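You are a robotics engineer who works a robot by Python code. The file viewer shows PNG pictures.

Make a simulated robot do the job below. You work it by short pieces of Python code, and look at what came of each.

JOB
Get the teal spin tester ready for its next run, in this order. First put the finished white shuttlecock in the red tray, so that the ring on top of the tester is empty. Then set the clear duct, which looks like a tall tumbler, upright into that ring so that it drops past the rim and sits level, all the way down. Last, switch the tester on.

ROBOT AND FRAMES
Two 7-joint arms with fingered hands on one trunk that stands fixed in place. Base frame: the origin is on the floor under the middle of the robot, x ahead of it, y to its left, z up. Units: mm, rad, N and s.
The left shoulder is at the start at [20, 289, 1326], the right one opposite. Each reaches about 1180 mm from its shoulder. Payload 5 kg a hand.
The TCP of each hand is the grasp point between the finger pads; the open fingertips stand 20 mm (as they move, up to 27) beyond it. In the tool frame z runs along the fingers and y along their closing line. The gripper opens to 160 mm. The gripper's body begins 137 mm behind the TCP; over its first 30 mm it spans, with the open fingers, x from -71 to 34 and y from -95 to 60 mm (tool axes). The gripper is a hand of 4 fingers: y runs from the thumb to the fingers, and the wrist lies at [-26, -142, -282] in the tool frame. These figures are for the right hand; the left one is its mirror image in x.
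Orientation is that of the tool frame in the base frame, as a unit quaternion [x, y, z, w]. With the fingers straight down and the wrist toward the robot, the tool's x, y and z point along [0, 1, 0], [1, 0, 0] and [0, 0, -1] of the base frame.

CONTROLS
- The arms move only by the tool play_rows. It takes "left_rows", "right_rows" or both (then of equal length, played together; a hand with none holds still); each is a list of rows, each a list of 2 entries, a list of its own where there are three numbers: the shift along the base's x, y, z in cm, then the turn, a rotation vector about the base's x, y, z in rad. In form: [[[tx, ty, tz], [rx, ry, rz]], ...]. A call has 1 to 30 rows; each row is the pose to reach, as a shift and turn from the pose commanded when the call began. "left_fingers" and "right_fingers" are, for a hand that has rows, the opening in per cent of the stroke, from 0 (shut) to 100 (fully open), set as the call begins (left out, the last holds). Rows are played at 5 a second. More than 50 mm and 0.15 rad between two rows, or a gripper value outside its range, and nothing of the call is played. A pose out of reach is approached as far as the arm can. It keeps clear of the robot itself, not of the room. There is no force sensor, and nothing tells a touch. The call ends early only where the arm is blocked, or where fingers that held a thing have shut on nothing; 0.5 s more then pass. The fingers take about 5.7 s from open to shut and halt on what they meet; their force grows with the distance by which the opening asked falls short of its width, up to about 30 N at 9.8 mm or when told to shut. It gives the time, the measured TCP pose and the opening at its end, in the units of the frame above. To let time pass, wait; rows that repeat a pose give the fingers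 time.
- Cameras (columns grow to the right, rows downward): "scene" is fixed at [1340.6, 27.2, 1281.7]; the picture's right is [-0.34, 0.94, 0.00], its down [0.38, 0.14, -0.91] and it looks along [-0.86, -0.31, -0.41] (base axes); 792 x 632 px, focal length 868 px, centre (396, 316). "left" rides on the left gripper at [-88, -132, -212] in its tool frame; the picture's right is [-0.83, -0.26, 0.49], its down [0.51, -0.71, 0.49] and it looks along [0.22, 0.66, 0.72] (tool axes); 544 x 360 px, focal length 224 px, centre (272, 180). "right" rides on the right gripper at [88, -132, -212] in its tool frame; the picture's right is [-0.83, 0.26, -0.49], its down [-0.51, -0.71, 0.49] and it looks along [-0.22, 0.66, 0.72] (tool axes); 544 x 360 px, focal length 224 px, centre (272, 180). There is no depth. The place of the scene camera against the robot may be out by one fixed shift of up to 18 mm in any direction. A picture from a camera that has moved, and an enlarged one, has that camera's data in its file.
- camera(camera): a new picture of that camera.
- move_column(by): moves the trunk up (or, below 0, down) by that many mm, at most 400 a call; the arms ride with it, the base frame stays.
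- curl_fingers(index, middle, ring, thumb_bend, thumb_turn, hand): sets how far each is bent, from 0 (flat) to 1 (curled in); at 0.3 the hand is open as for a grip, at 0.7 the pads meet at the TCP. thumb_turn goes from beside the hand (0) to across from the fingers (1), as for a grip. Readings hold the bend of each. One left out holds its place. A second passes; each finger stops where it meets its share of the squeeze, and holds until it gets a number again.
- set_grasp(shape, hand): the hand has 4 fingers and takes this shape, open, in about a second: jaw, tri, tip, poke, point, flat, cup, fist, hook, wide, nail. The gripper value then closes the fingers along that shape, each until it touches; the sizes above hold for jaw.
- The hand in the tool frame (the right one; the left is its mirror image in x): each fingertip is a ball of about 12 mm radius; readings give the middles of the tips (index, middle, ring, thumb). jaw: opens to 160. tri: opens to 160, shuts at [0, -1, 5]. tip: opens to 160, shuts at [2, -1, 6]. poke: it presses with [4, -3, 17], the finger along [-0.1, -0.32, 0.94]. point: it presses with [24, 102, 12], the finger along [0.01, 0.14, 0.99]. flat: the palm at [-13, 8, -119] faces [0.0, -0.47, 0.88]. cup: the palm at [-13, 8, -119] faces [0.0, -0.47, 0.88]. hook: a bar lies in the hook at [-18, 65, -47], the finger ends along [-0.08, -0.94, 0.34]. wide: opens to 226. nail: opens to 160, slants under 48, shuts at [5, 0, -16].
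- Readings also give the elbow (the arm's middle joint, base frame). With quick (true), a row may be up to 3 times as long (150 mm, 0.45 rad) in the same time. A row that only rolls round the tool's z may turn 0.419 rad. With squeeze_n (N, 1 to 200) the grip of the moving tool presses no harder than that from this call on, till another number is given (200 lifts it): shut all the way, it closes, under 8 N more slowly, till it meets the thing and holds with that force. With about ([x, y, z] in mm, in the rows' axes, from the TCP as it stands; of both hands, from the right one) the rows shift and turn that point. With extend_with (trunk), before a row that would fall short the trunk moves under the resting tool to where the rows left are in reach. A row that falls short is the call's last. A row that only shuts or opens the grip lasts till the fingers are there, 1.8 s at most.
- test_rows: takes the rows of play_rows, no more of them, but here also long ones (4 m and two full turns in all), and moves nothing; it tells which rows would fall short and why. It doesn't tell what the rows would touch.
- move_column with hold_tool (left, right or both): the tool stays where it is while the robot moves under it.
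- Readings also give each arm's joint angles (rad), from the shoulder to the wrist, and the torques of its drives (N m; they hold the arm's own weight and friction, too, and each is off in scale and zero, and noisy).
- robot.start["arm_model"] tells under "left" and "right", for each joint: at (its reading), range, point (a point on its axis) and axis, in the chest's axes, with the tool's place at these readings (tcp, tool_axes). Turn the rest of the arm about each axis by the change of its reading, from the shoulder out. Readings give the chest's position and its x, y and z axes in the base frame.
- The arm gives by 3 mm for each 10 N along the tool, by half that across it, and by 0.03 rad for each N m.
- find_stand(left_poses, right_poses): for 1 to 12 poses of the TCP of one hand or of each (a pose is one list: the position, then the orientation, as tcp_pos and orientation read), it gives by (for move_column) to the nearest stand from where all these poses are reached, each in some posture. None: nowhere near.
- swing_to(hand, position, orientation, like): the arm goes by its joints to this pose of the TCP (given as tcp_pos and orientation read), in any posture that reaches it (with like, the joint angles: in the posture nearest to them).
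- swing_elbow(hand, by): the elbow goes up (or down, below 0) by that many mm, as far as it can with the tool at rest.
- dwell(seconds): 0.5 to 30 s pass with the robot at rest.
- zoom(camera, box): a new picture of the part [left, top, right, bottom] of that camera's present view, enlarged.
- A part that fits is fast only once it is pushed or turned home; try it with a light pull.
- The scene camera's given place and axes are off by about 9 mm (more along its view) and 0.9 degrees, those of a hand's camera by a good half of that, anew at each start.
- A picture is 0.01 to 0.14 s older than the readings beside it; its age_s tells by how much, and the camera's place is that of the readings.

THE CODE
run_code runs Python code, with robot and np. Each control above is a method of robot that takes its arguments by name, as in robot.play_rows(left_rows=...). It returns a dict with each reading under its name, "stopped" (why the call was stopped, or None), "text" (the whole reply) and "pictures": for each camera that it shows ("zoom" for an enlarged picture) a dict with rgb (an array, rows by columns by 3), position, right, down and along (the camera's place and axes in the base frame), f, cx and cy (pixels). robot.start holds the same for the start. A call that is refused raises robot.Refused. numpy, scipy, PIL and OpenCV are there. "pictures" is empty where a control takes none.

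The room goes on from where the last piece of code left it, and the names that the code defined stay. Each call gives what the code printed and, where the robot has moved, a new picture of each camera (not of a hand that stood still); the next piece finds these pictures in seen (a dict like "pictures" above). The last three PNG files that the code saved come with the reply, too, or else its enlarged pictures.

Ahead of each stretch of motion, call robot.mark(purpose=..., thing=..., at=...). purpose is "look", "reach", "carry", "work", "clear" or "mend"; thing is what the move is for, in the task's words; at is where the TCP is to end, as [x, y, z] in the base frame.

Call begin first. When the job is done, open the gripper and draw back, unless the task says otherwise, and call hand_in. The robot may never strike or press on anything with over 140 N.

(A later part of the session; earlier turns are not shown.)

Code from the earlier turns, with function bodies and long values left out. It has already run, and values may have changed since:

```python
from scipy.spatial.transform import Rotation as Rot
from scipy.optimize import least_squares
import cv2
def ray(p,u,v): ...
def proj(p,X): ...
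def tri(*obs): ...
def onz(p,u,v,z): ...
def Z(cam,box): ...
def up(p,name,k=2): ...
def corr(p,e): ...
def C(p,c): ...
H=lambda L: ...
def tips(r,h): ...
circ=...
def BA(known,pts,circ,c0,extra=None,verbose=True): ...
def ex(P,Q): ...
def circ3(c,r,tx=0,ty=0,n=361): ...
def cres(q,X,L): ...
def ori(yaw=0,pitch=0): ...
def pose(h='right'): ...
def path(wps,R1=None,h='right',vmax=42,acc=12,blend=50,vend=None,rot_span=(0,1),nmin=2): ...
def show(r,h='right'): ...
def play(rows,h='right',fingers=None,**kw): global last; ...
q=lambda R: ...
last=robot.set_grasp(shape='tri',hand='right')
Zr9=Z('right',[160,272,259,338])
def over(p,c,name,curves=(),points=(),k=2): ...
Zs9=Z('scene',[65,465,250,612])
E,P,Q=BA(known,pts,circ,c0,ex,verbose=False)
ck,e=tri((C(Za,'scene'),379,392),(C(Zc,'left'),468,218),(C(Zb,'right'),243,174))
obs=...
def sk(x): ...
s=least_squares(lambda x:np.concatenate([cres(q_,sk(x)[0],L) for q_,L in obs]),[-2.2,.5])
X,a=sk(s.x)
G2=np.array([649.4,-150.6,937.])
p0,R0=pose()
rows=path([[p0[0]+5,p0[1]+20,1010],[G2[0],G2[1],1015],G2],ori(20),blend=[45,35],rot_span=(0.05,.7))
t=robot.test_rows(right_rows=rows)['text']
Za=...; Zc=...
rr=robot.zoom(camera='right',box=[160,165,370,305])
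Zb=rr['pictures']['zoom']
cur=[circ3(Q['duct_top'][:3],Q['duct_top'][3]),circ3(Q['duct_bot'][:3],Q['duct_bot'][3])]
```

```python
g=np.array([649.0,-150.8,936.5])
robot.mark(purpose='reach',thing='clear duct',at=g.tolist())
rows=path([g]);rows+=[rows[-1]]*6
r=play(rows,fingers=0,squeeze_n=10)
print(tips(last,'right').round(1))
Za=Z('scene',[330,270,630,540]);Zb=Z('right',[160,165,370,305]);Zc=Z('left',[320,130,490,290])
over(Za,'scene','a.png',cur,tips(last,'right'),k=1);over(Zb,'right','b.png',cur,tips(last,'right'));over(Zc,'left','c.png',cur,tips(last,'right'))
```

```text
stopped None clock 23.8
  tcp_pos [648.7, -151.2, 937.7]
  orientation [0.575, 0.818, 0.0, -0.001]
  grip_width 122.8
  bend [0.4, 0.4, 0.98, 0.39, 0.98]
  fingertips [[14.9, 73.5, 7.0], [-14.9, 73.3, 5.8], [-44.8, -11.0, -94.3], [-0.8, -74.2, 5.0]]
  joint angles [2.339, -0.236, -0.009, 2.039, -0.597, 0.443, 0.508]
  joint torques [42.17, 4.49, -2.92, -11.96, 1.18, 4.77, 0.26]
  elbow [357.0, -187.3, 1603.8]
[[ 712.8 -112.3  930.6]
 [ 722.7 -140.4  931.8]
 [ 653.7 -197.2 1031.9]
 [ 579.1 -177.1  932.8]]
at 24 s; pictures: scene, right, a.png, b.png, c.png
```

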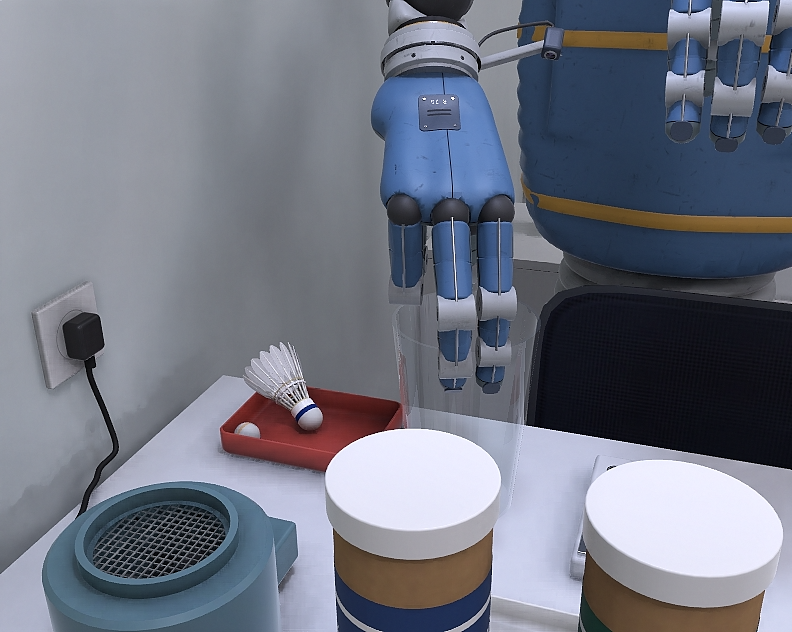

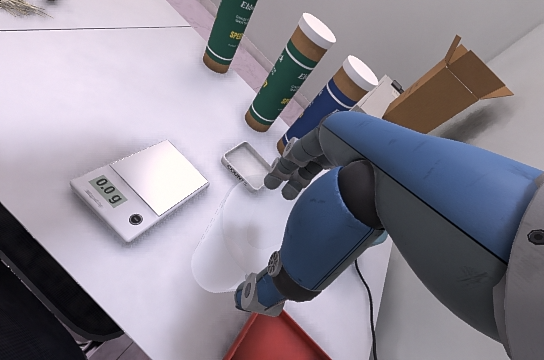

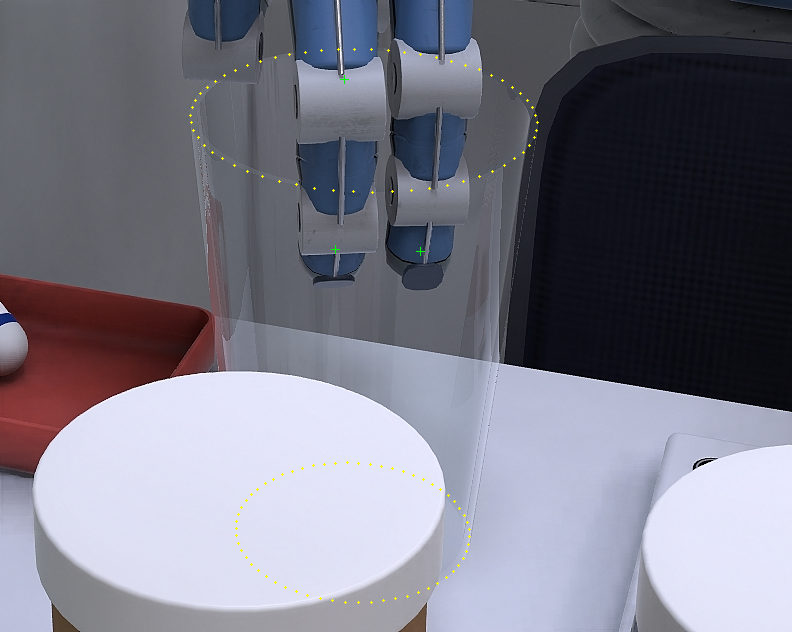

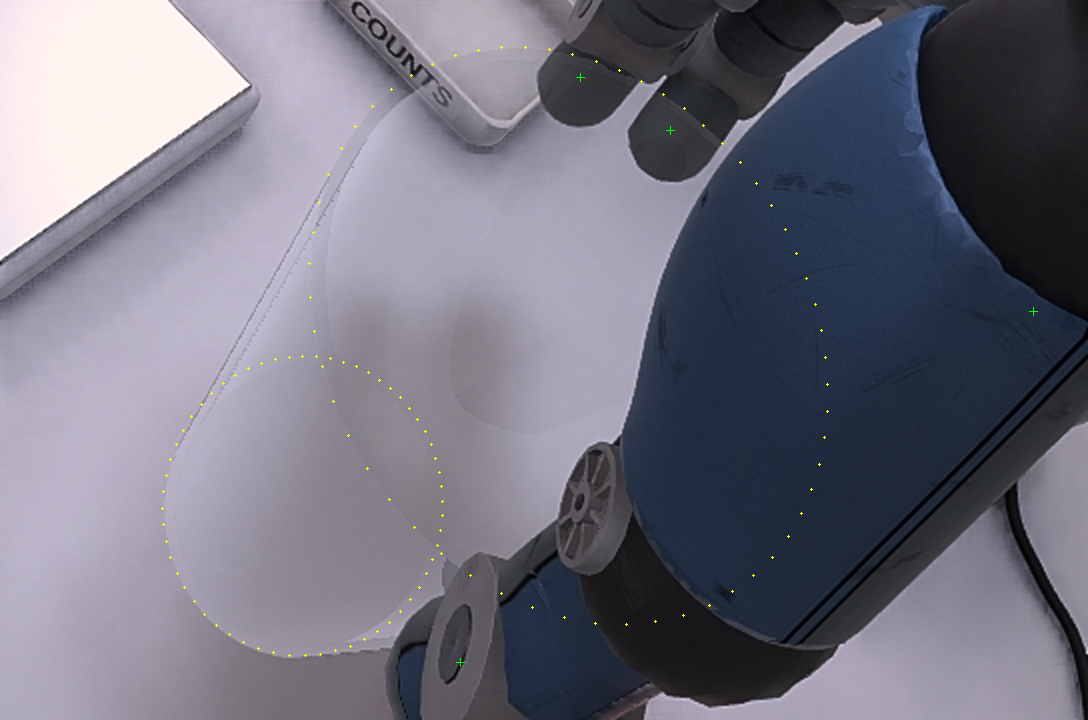

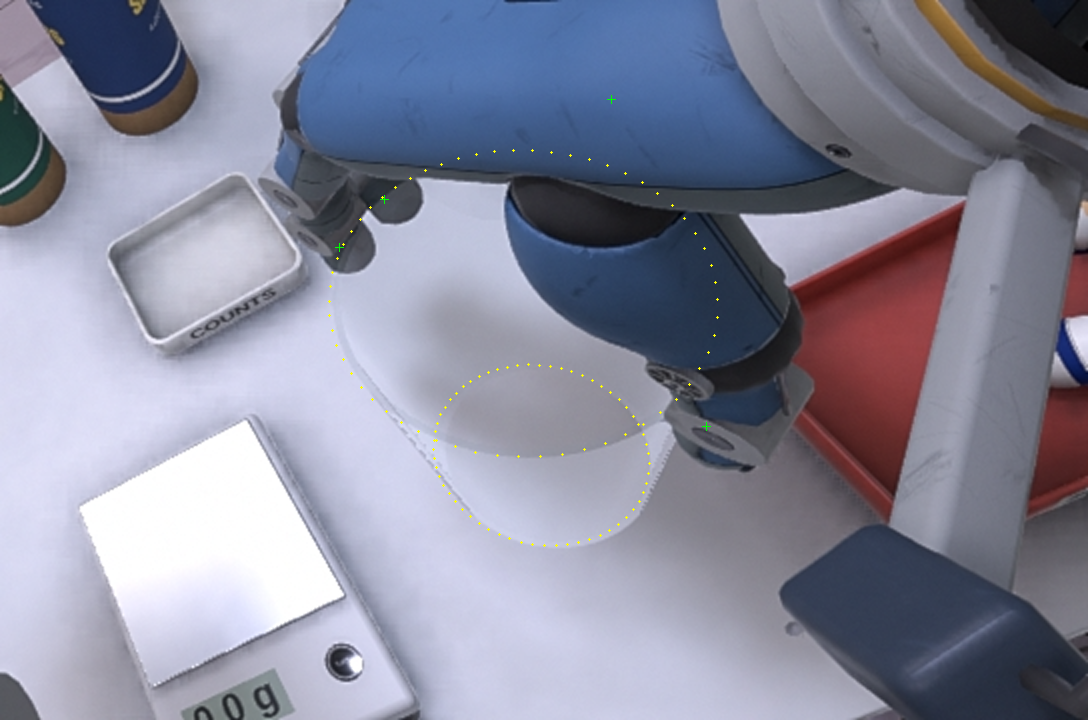

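```python
Zgrip=Zb;pg,Rg=pose()
H1=np.array([919.5,-301.3,1070.])
rows=path([[pg[0]+3,pg[1]-2,1010],[770,-218,1102],[H1[0],H1[1],1100],H1],blend=[40,50,20],vmax=36,acc=8,vend=4)
print((np.array([r[0] for r in rows])*10+pg).round())
t=robot.test_rows(right_rows=rows)['text'];print(t)
if 'every row is in reach' in t:
    robot.mark(purpose='carry',thing='clear duct',at=H1.tolist())
    r=play(rows)
    Za=Z('scene',[55,440,275,615]);Zb=Z('right',[160,165,370,305]);Zc=Z('left',[346,63,436,123]);Zd=Z('scene',[0,150,330,413])
    p1,R1=pose();T=lambda X:(R1*Rg.inv()).apply(X-pg)+p1
    cur2=[T(X) for X in cur]
    over(Za,'scene','a.png',cur2,k=1);over(Zb,'right','b.png',cur2);over(Zc,'left','c.png',cur2)
```

```text
[[ 649. -151.  942.]
 [ 649. -152.  954.]
 [ 650. -152.  973.]
 [ 655. -155.  998.]
 [ 672. -164. 1025.]
 [ 697. -178. 1045.]
 [ 722. -192. 1065.]
 [ 748. -206. 1083.]
 [ 776. -221. 1096.]
 [ 806. -238. 1101.]
 [ 834. -253. 1101.]
 [ 858. -267. 1101.]
 [ 880. -279. 1101.]
 [ 898. -289. 1100.]
 [ 913. -297. 1098.]
 [ 919. -301. 1088.]
 [ 920. -301. 1078.]
 [ 920. -301. 1072.]
 [ 920. -301. 1070.]]
every row is in reach
right fingertips at the last pose, as now bent (base frame): [[984.0, -263.0, 1062.0], [994.0, -291.0, 1063.0], [925.0, -348.0, 1163.0], [850.0, -327.0, 1064.0]]
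stopped None clock 28.9
  tcp_pos [920.3, -302.3, 1069.4]
  orientation [0.575, 0.818, 0.0, -0.001]
  grip_width 122.7
  bend [0.4, 0.4, 1.0, 0.39, 0.99]
  fingertips [[15.9, 73.6, 6.6], [-14.9, 73.3, 5.8], [-46.0, -7.3, -103.4], [-0.8, -74.2, 5.0]]
  joint angles [2.033, 0.454, 0.639, 1.101, -0.787, -0.555, -0.073]
  joint torques [59.13, -3.49, 18.96, -15.98, 0.54, 5.41, 0.3]
  elbow [399.3, -464.7, 1482.5]
at 29 s; pictures: scene, right, a.png, b.png, c.png
```

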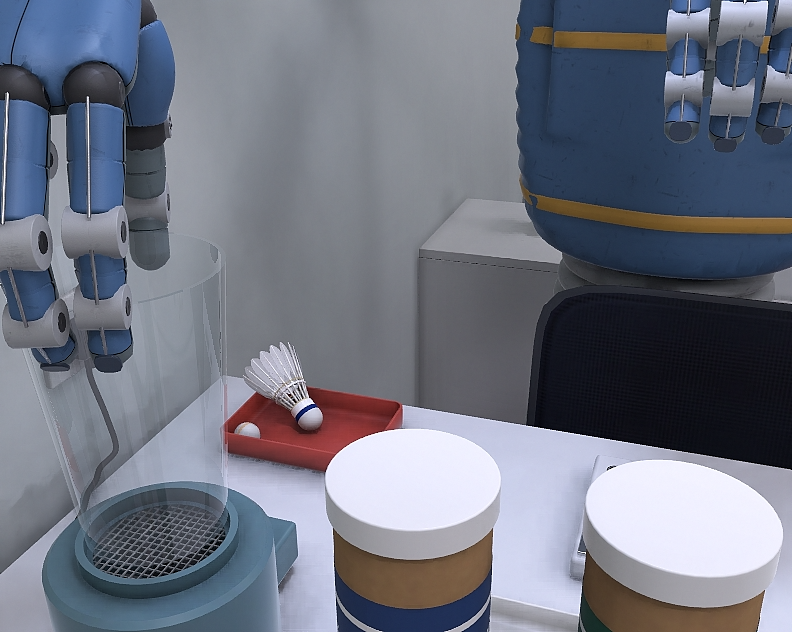

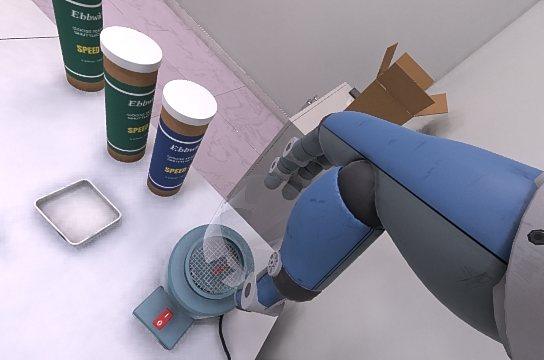

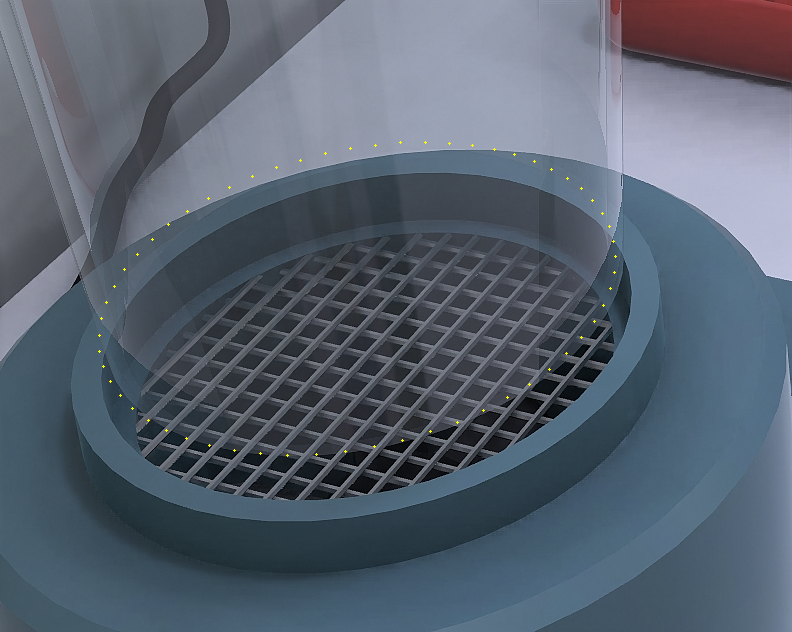

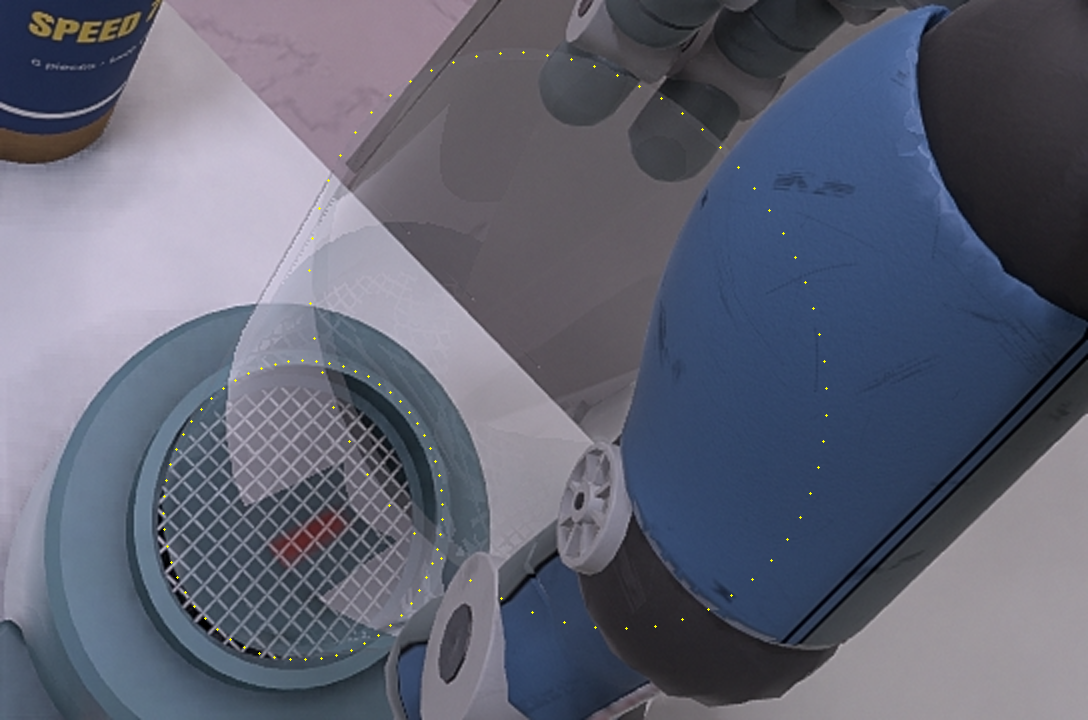

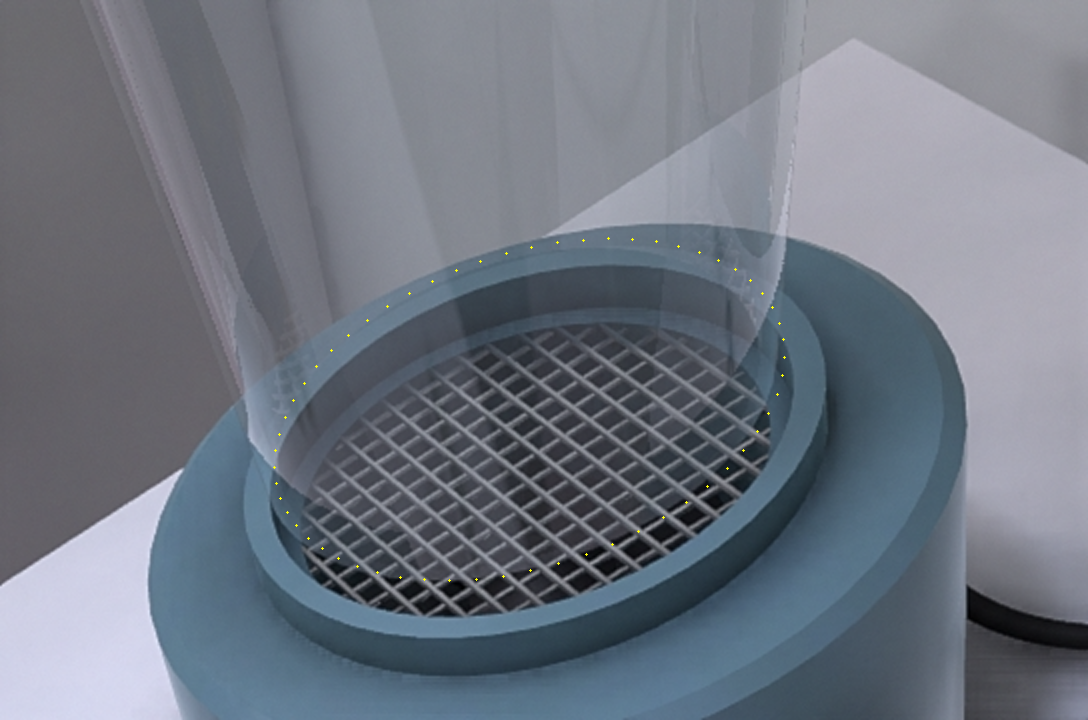

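```python
print('pred foot',cur2[1][:-1].mean(0).round(1),'top',cur2[0][:-1].mean(0).round(1),'ring',Q['ring_in'].round(1))
Ze=Z('scene',[65,465,250,612])
d=cv2.GaussianBlur(Ze['rgb'].astype(np.float32)-Zs9['rgb'].astype(np.float32),(0,0),1).mean(2)
D=dict(Ze);D['rgb']=np.repeat(np.clip(70+d*6,0,255).astype(np.uint8)[...,None],3,2)
ring=circ3(Q['ring_in'][:3],Q['ring_in'][3]);ringo=circ3(Q['ring_out'][:3],Q['ring_out'][3])
over(D,'scene','a.png',cur2,k=1.5)
Zf=Z('right',[165,232,264,298]);over(Zf,'right','b.png',[cur2[1],ringo]);over(Zc,'left','c.png',[cur2[1],ringo])
```

```text
pred foot [ 920.4 -301.9  891.4] top [ 920.4 -301.8 1082. ] ring [ 919.9 -301.4  881.9   50.5]
at 29 s; pictures: a.png, b.png, c.png
```

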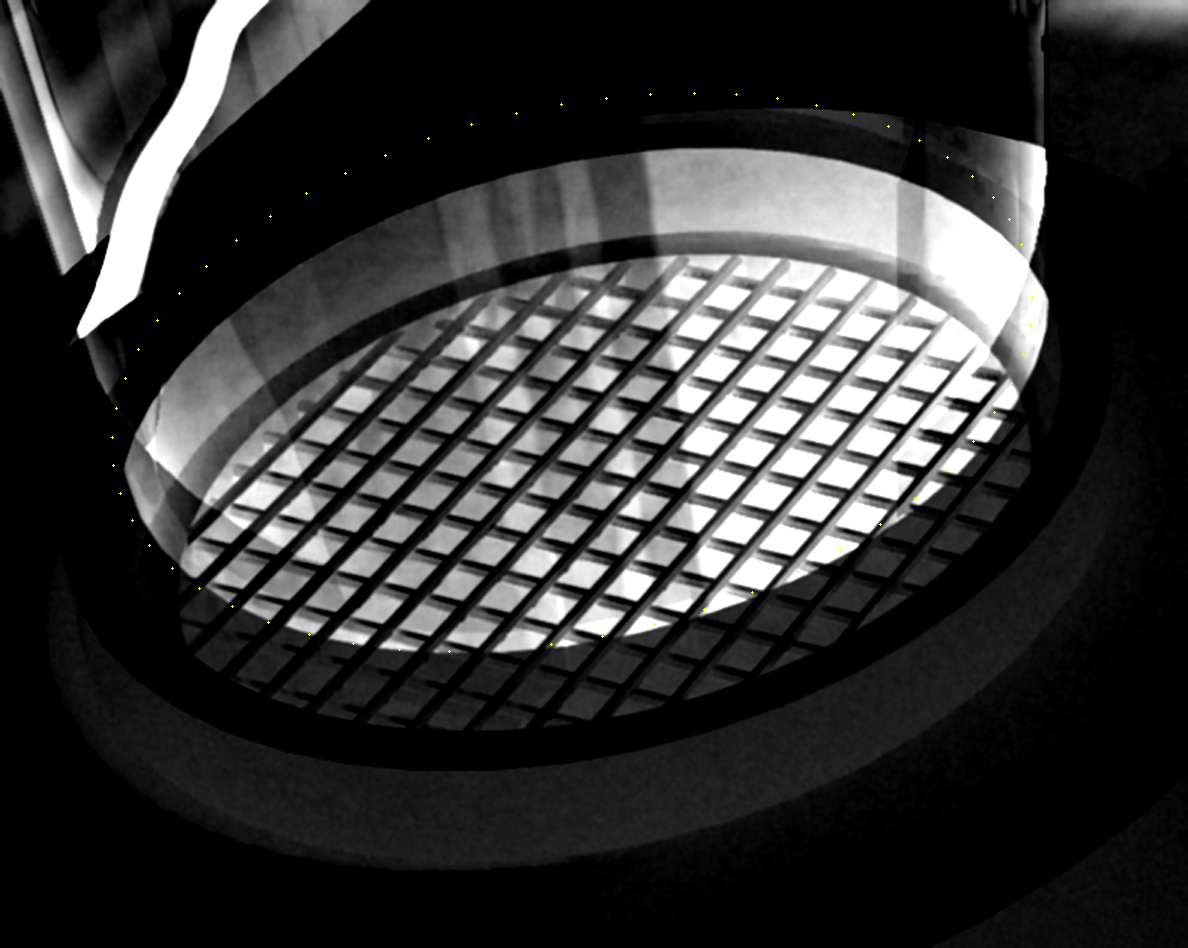

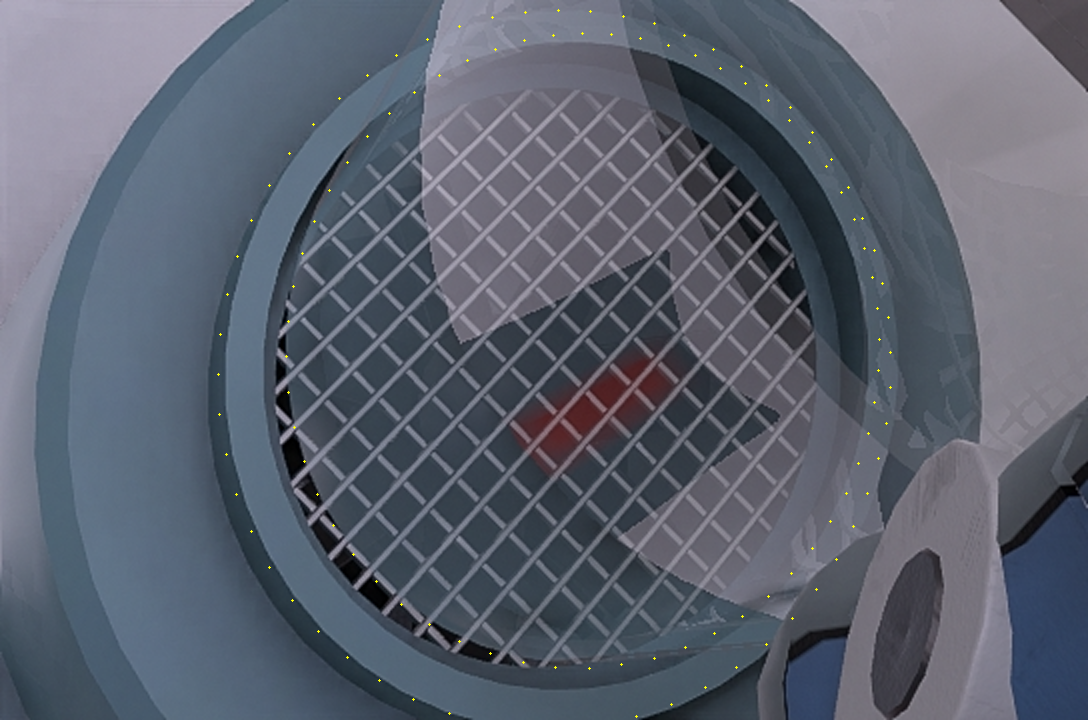

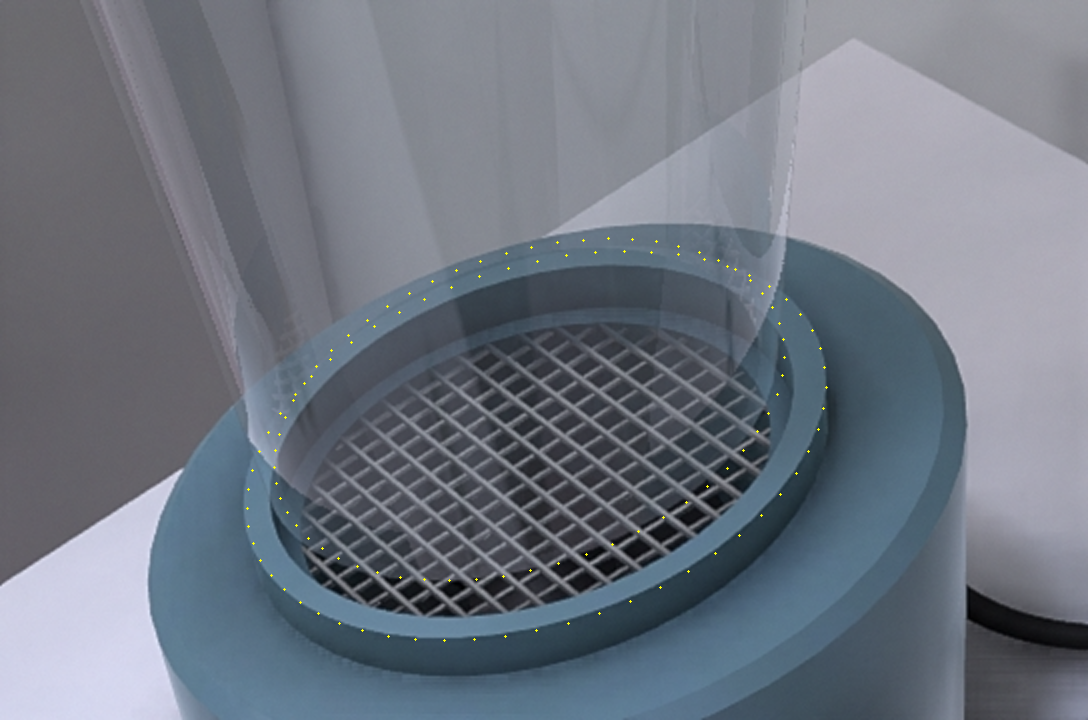

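```python
K=lambda L,k:[(a/k,b/k) for a,b in L]
views=[('scene',Ze,circ['ring_in'][0][2],K([(200,580),(250,611),(330,640),(400,650),(470,653),(520,651),(610,637),(660,627),(730,606),(790,581),(850,550),(930,500),(1000,420)],1.5)),
('right',Zf,H([(350,140),(300,215),(268,330),(270,420),(310,535),(390,622),(480,662),(560,668),(600,42),(720,80),(815,175),(865,310)]),H([(350,145),(320,200),(298,265),(286,345),(292,425),(325,510),(375,578),(440,625),(500,651)])),
('left',Zc,H([(270,490),(300,572),(380,610),(470,617),(580,595),(700,534),(775,452),(791,385),(620,263),(500,283),(400,325)]),H([(310,541),(345,562),(400,577),(450,581),(520,576),(590,558),(650,530),(700,497),(740,460)]))]
qs=[]
for c,p,Lr,Lf in views:
    s=least_squares(lambda e:np.r_[cres(corr(C(p,c),np.r_[e,0,0,0]),ring,Lr),e/10],[0,0,0.]);print(c,s.x.round(1),np.abs(s.fun).max().round(2))
    qs.append((corr(C(p,c),np.r_[s.x,0,0,0]),Lf))
s=least_squares(lambda x:np.concatenate([cres(q_,circ3(x[:3],x[3]),L) for q_,L in qs]),[920,-301,891,48.7])
print('foot',s.x.round(2),s.fun.round(1),np.sqrt(np.diag(np.linalg.inv(s.jac.T@s.jac)))*.3);foot=s.x
print('offset to ring',(foot[:3]-Q['ring_in'][:3]).round(2))
```

```text
scene [ 0.1  0.  -0.3] 0.26
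right [ 0.3 -0.6 -5.2] 1.17
left [ 1.7 -0.   2.1] 0.57
foot [ 919.38 -301.67  890.94   49.39] [ 0.6  0.2 -0.2 -0.1 -0.2 -0.2 -0.1 -0.2 -0.3 -0.2 -0.1 -0.6 -0.  -0.8
 -0.2  0.1 -0.  -0.4 -0.2 -0.2  0.2  0.2  0.9  0.8  0.8  0.6  0.1 -0.3
 -0.2 -0.2 -0.1] [0.10456414 0.12147765 0.19315275 0.15515651]
offset to ring [-0.5  -0.3   9.02]
at 29 s; pictures: none, as the robot has not moved
```

```python
p1,R1=pose();g=p1+[0.4,0.2,-21.5]
robot.mark(purpose='carry',thing='clear duct',at=g.tolist())
r=play(path([g],vmax=4,acc=3,vend=2))
Za=Z('scene',[65,465,250,612]);Zb=Z('right',[160,165,370,305]);Zc=Z('left',[346,63,436,123]);Zd=Z('scene',[0,150,330,413])
seat=np.array([*Q['ring_in'][:2],870.0]);cur3=[circ3(seat+[0,0,190.6],65.6),circ3(seat,49)]
over(Za,'scene','a.png',[],k=1);over(Zd,'scene','b.png',cur3,k=1);over(Zb,'right','c.png',[])
```

```text
stopped None clock 30.6
  tcp_pos [921.3, -301.1, 1048.3]
  orientation [0.575, 0.818, 0.0, -0.002]
  grip_width 123.0
  bend [0.4, 0.4, 1.0, 0.39, 0.99]
  fingertips [[16.7, 73.0, 8.0], [-16.1, 72.8, 6.5], [-46.0, -7.3, -103.4], [-0.8, -74.2, 5.0]]
  joint angles [2.007, 0.45, 0.634, 1.101, -0.785, -0.527, -0.077]
  joint torques [59.27, -3.86, 19.13, -16.34, 0.45, 5.69, 0.29]
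  elbow [403.9, -466.8, 1476.1]
at 31 s; pictures: scene, right, a.png, b.png, c.png
```

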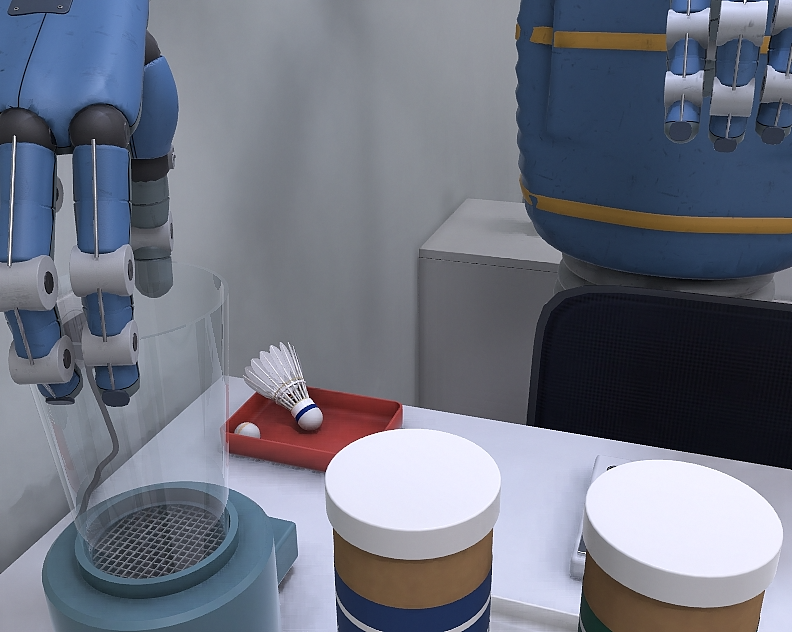

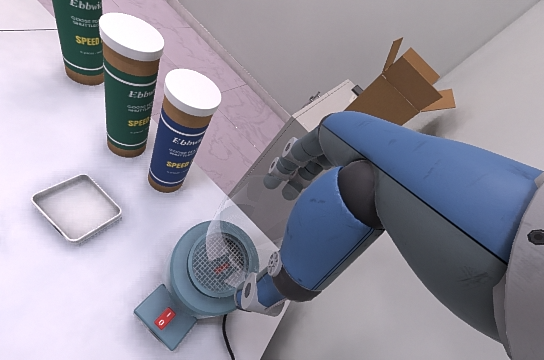

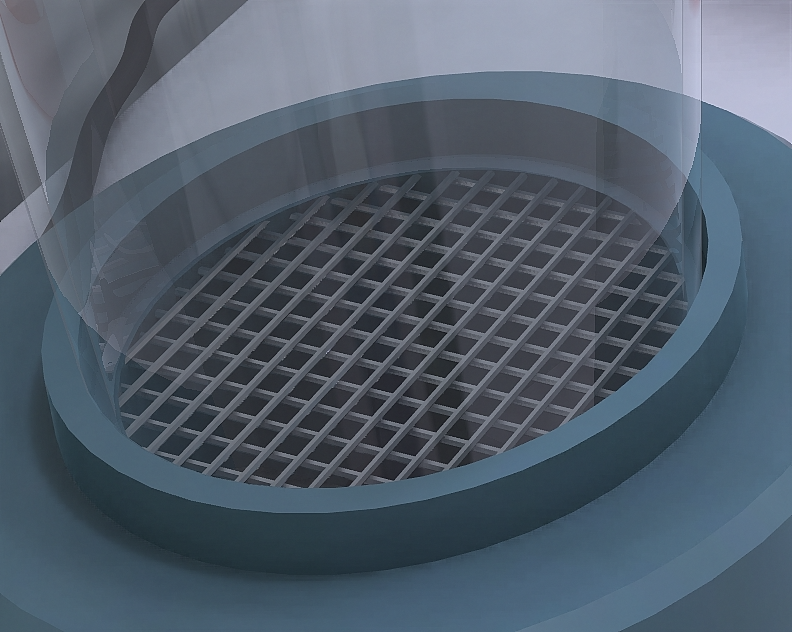

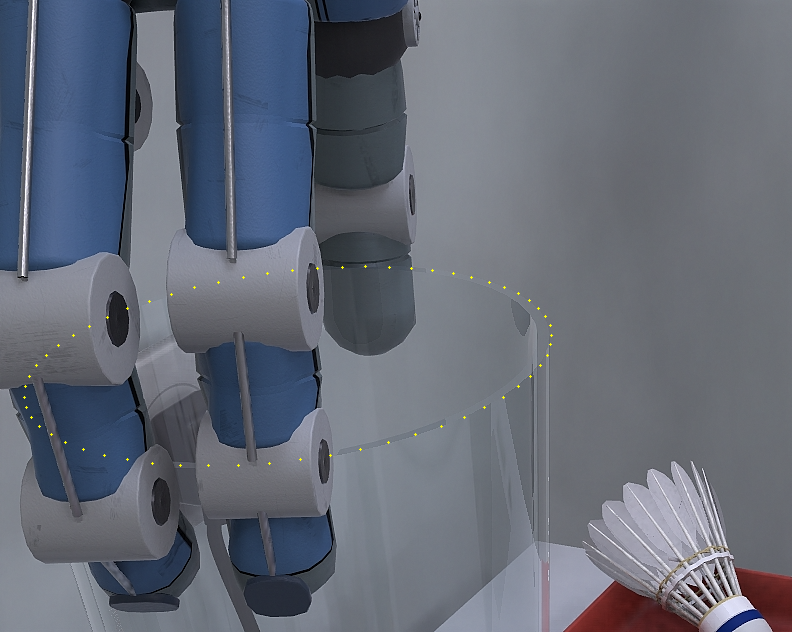

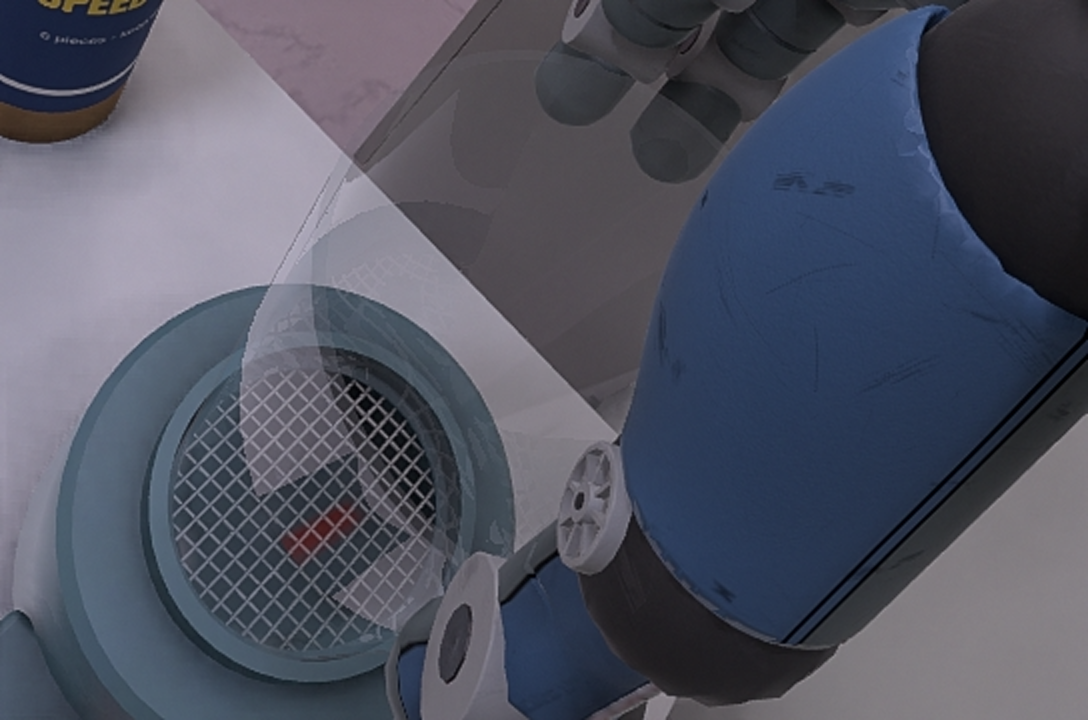

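```python
Zr13=Z('right',[125,280,233,352]);up(Zr13,'a.png')
AM=robot.start['arm_model']['right']
def fk(qj,r=None):
    r=r or last;Rm=np.eye(3);t=np.zeros(3);pts_=[];axs=[]
    for a,p,d in zip(np.array(AM['axis']),np.array(AM['point']),np.array(qj)-AM['at']):
        pts_.append(Rm@p+t);axs.append(Rm@a)
        Ri=Rot.from_rotvec(a/np.linalg.norm(a)*d).as_matrix();t=t+Rm@(p-Ri@p);Rm=Rm@Ri
    A=np.array(r['chest axes']).T;c=np.array(r['chest position'])
    return A@(Rm@AM['tcp']+t)+c,A@Rm@np.array(AM['tool_axes']).T,np.array(pts_)@A.T+c,np.array(axs)@A.T
def sim(q0,rows,W=np.ones(7)):
    qj=np.array(q0,float);p0,R0,_,_=fk(qj);out=[];prev=np.zeros(6)
    for row in rows:
        cur_=np.r_[row[0],row[1]]
        for f in (.25,.5,.75,1,1):
            x=prev+(cur_-prev)*f;p,Rm,pt,ax=fk(qj)
            e=np.r_[(p0+x[:3]*10-p)/1000,(Rot.from_rotvec(x[3:])*Rot.from_matrix(R0)*Rot.from_matrix(Rm).inv()).as_rotvec()]
            J=np.vstack([np.cross(ax,p-pt).T/1000,ax.T])*W
            qj+=W*(J.T@np.linalg.solve(J@J.T+1e-5*np.eye(6),e))
        prev=cur_;out.append(np.r_[qj,fk(qj)[2][3]])
    return np.array(out)
np.set_printoptions(suppress=True,linewidth=150)
print(fk(last['right_joint angles'])[0],fk(last['right_joint angles'])[2][3])
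print(sim([2.339,-0.236,-0.009,2.039,-0.597,0.443,0.508],rows)[-1].round(2))
print('wall at box',[onz(C(Zr9,'right'),u/2,v/2,813) for u,v in [(560,178),(640,220),(720,245)]],'rocker far edge',onz(C(Zr9,'right'),622/2,276/2,821))
print(P['O'],P['I'])
```

```text
[ 914.50387638 -297.96972349 1054.08681615] [ 408.91334867 -465.09554363 1472.59111461]
[   2.02    0.46    0.66    1.09   -0.81   -0.56   -0.07  405.79 -468.44 1476.64]
wall at box [array([ 839.5, -289.7,  813. ]), array([ 838.7, -302.5,  813. ]), array([ 839.9, -314.6,  813. ])] rocker far edge [ 829.9 -300.8  821. ]
[ 809.22142617 -301.04082068  817.82498832] [ 822.74403831 -301.02880616  819.97593445]
at 31 s; pictures: a.png
```

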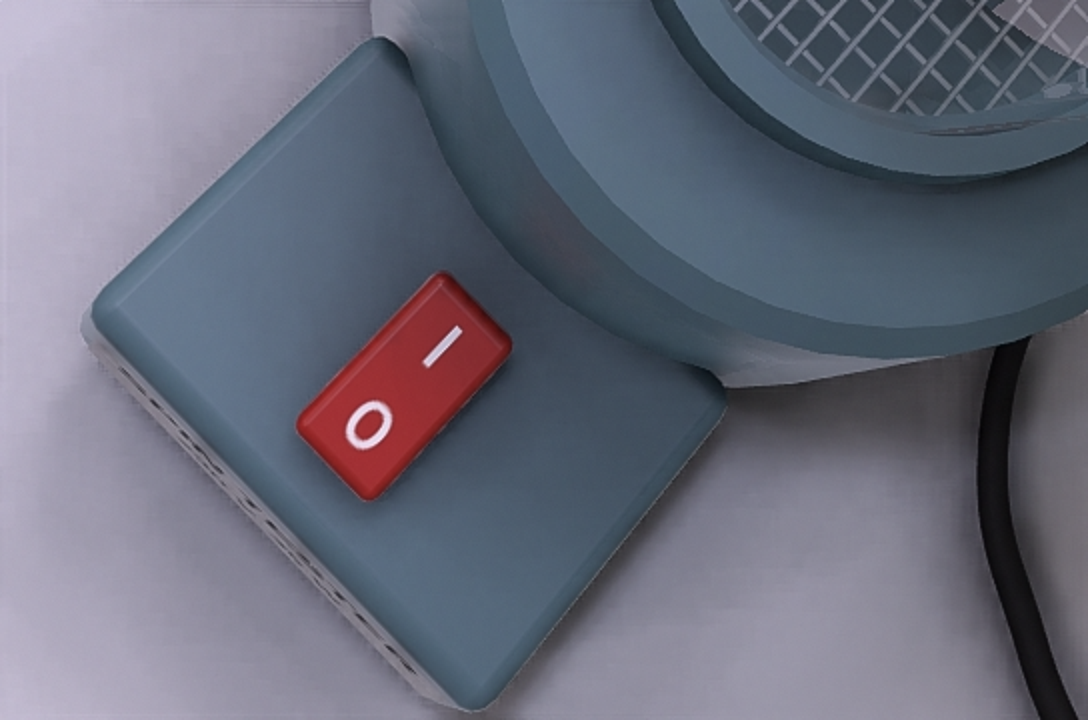

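```python
p1,R1=pose()
for yaw,wy in ((20,-345),(10,-330),(0,-320),(-10,-305)):
    rows=path([p1+[0,0,70],[730,wy,1112],[700,wy,980]],ori(yaw,8),blend=[25,70],rot_span=(.15,.9))
    o=sim(last['right_joint angles'],rows)
    print(yaw,'min elbow y',o[:,8].min().round(),o[-1].round(2))
```

```text
20 min elbow y -528.0 [   2.39    0.35   -0.08    1.97   -0.85    0.38    0.19  334.62 -444.81 1608.36]
10 min elbow y -492.0 [   2.37    0.06   -0.18    2.04   -0.63    0.53    0.37  358.52 -324.34 1621.45]
0 min elbow y -476.0 [   2.35   -0.16   -0.24    2.08   -0.46    0.57    0.56  362.3  -225.17 1612.25]
-10 min elbow y -469.0 [   2.34   -0.38   -0.28    2.09   -0.33    0.52    0.78  350.32 -134.05 1590.58]
at 31 s; pictures: none, as the robot has not moved
```

```python
p1,R1=pose()
robot.mark(purpose='work',thing='clear duct',at=(p1+[0,0,-1.5]).tolist())
r=play([[[0,0,-.15],[0,0,0]]])
p1,R1=pose();PRE=np.array([690,-318,925.]);RS=ori(-3,8)
rows=path([p1+[0,0,80],[680,-315,1120],PRE],RS,blend=[30,60],rot_span=(.08,.55),vmax=45)
o=sim(last['right_joint angles'],rows);print('elbow',o[:,8].min())
hp=np.array([[16,92,6],[-16,92,6],[0,-93,3],[16,103,-25],[16,103,-55],[0,-84,-25]])
cl=[]
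for row in rows:
    X=(Rot.from_rotvec(row[1])*R1).apply(hp)+p1+np.array(row[0])*10
    rad=np.linalg.norm(X[:,:2]-seat[:2],axis=1);zc=np.clip(X[:,2],870,1061)
    cl.append(np.hypot(rad-(49+(zc-870)*.087),X[:,2]-zc).min()-13)
print(np.round(cl))
t=robot.test_rows(right_rows=rows)['text'];print(t,len(rows))
if 'every row is in reach' in t and min(cl)>3:
    robot.mark(purpose='clear',thing='clear duct',at=PRE.tolist())
    r=play([[[0,0,0],[0,0,0]]]*3+rows,fingers=96)
    Za=Z('scene',[65,465,250,612]);Zd=Z('scene',[0,200,270,415])
    over(Za,'scene','a.png',[],k=1);over(Zd,'scene','b.png',cur3,k=1)
```

```text
stopped None clock 31.4
  tcp_pos [921.5, -300.9, 1047.8]
  orientation [0.575, 0.818, 0.0, -0.001]
  grip_width 123.0
  bend [0.4, 0.4, 1.0, 0.39, 0.99]
  fingertips [[16.7, 73.0, 8.0], [-16.0, 71.6, 5.2], [-46.0, -7.3, -103.4], [-0.8, -74.2, 5.0]]
  joint angles [2.005, 0.45, 0.634, 1.1, -0.785, -0.527, -0.077]
  joint torques [56.54, -3.85, 18.38, -16.08, 0.58, 5.48, 0.12]
  elbow [404.4, -466.3, 1473.8]
elbow -465.41113366783145
[12. 14. 30. 50. 56. 64. 53. 61. 71. 66. 57. 58. 59. 60. 60. 60. 61.]
every row is in reach
right fingertips at the last pose, as now bent (base frame): [[763.0, -306.0, 927.0], [760.0, -338.0, 928.0], [665.0, -363.0, 1024.0], [616.0, -315.0, 908.0]] 17
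stopped None clock 36.8
  tcp_pos [690.5, -317.7, 923.7]
  orientation [0.723, 0.687, 0.048, 0.052]
  grip_width 150.4
  bend [0.33, 0.31, 0.95, 0.34, 0.97]
  fingertips [[15.1, 82.7, 8.4], [-16.6, 88.5, 6.6], [-45.2, -10.7, -87.0], [0.2, -90.9, 3.3]]
  joint angles [2.225, -0.188, -0.241, 2.066, -0.291, 0.649, 0.487]
  joint torques [43.31, -0.15, -7.85, -9.41, 1.75, 5.44, 0.24]
  elbow [390.0, -213.2, 1567.1]
at 37 s; pictures: scene, right, a.png, b.png
```

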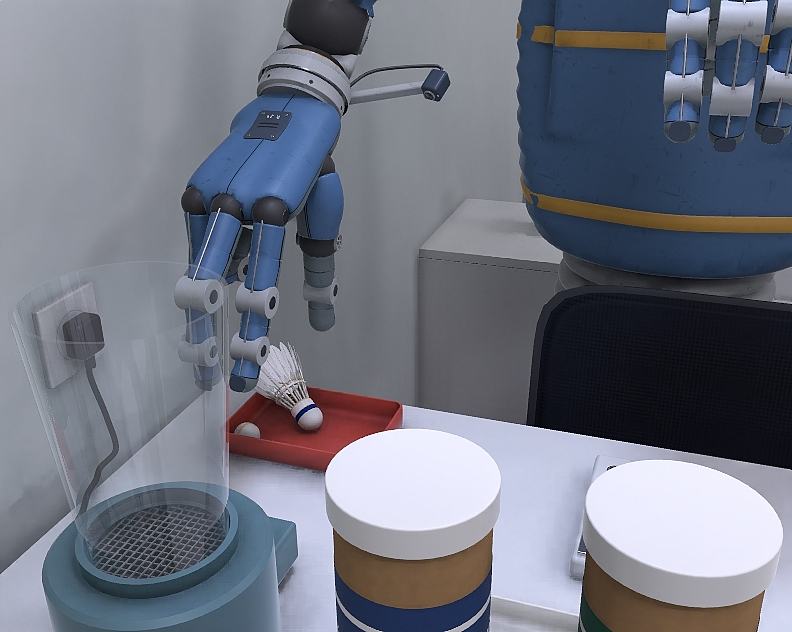

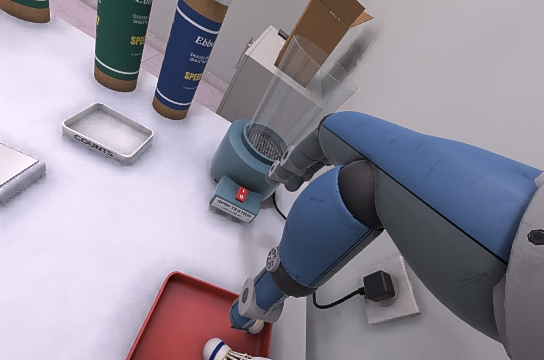

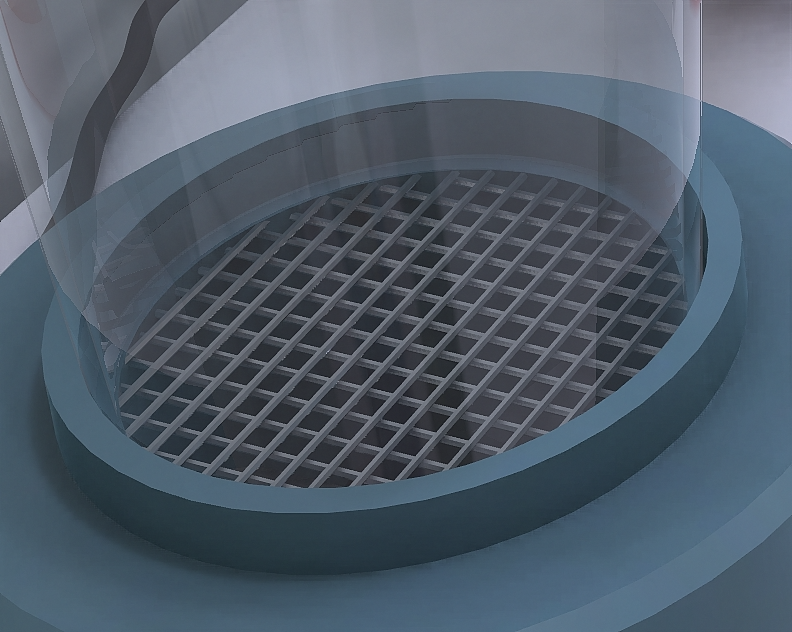

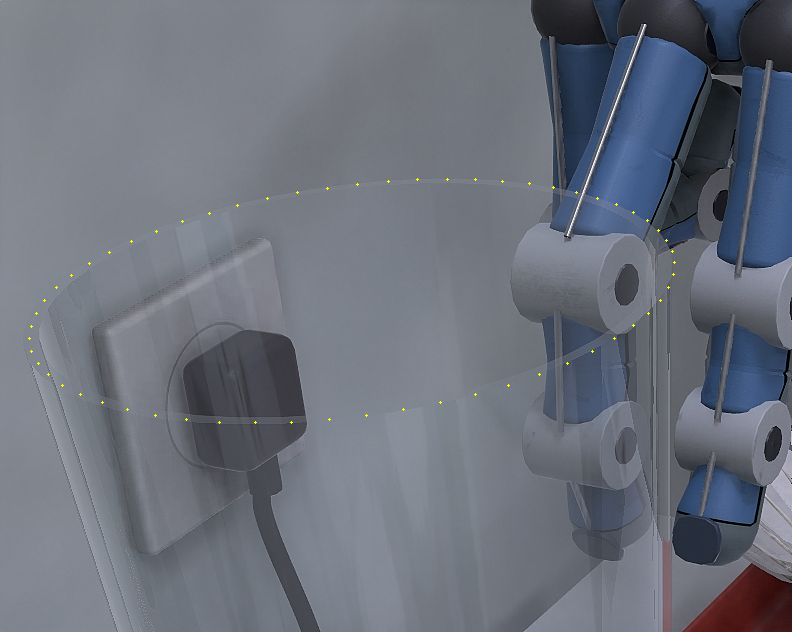

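```python
SW=np.array([822.3,-300.7,821.])
robot.mark(purpose='reach',thing='spin tester switch',at=(SW+[0,0,24]-RS.apply([24,100,0])).tolist())
last=robot.set_grasp(shape='point',hand='right');show(last)
ft=np.array(last['right_fingertips']);g=SW+[-2,0,24]-RS.apply(ft[0]);print(g,(RS.apply(ft)+g).round())
rows=path([g+[-10,0,35],g],RS,blend=25,vmax=30)
t=robot.test_rows(right_rows=rows)['text'];print(t)
if 'every row is in reach' in t and (RS.apply(ft)+g)[1:,2].min()>835:
    robot.mark(purpose='reach',thing='spin tester switch',at=g.tolist())
    r=play(rows);print(tips(last,'right').round(1))
    u,v=proj(C(last['pictures']['right'],'right'),SW) if 'right' in last['pictures'] else (270,170)
    Zb=Z('right',[int(u-60),int(v-50),int(u+60),int(v+30)]);Zc=Z('left',[372,105,462,165]);Za=Z('scene',[200,430,400,590])
    over(Zb,'right','a.png',points=[tips(last,'right')[0],SW]);over(Zc,'left','b.png',points=[tips(last,'right')[0],SW]);over(Za,'scene','c.png',points=[tips(last,'right')[0],SW],k=1)
```

```text
stopped None clock 38.4
  tcp_pos [690.5, -317.4, 924.2]
  orientation [0.724, 0.687, 0.045, 0.053]
  grip_width 0.2
  bend [0.25, 0.98, 0.98, 0.97, 0.59]
  fingertips [[24.6, 100.0, 2.0], [-16.4, -10.5, -85.5], [-45.1, -16.1, -94.2], [29.7, 51.0, -41.1]]
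  joint angles [2.225, -0.192, -0.241, 2.066, -0.29, 0.642, 0.487]
  joint torques [42.98, -0.31, -7.73, -9.24, 1.82, 5.43, 0.3]
  elbow [388.4, -213.9, 1567.4]
[ 719.84347666 -320.06905641  833.06322604] [[ 820. -301.  845.]
 [ 697. -335.  916.]
 [ 688. -364.  924.]
 [ 766. -293.  881.]]
every row is in reach
right fingertips at the last pose, as now bent (base frame): [[819.0, -302.0, 845.0], [694.0, -338.0, 916.0], [687.0, -365.0, 924.0], [764.0, -294.0, 880.0]]
stopped None clock 41.2
  tcp_pos [718.8, -320.8, 831.3]
  orientation [0.723, 0.687, 0.051, 0.051]
  grip_width 0.2
  bend [0.28, 1.0, 1.0, 0.99, 0.87]
  fingertips [[23.1, 93.0, 4.9], [-15.6, -11.1, -90.9], [-44.5, -14.8, -98.7], [29.9, 47.7, -41.6]]
  joint angles [2.007, -0.168, -0.251, 1.892, -0.229, 0.686, 0.459]
  joint torques [46.33, 0.1, -7.15, -8.4, 1.55, 5.35, 0.33]
  elbow [436.1, -223.0, 1480.3]
[[ 812.6 -302.5  839.9]
 [ 694.  -335.5  919.6]
 [ 687.7 -364.1  926.7]
 [ 761.5 -293.2  879.4]]
at 41 s; pictures: scene, right, a.png, b.png, c.png
```

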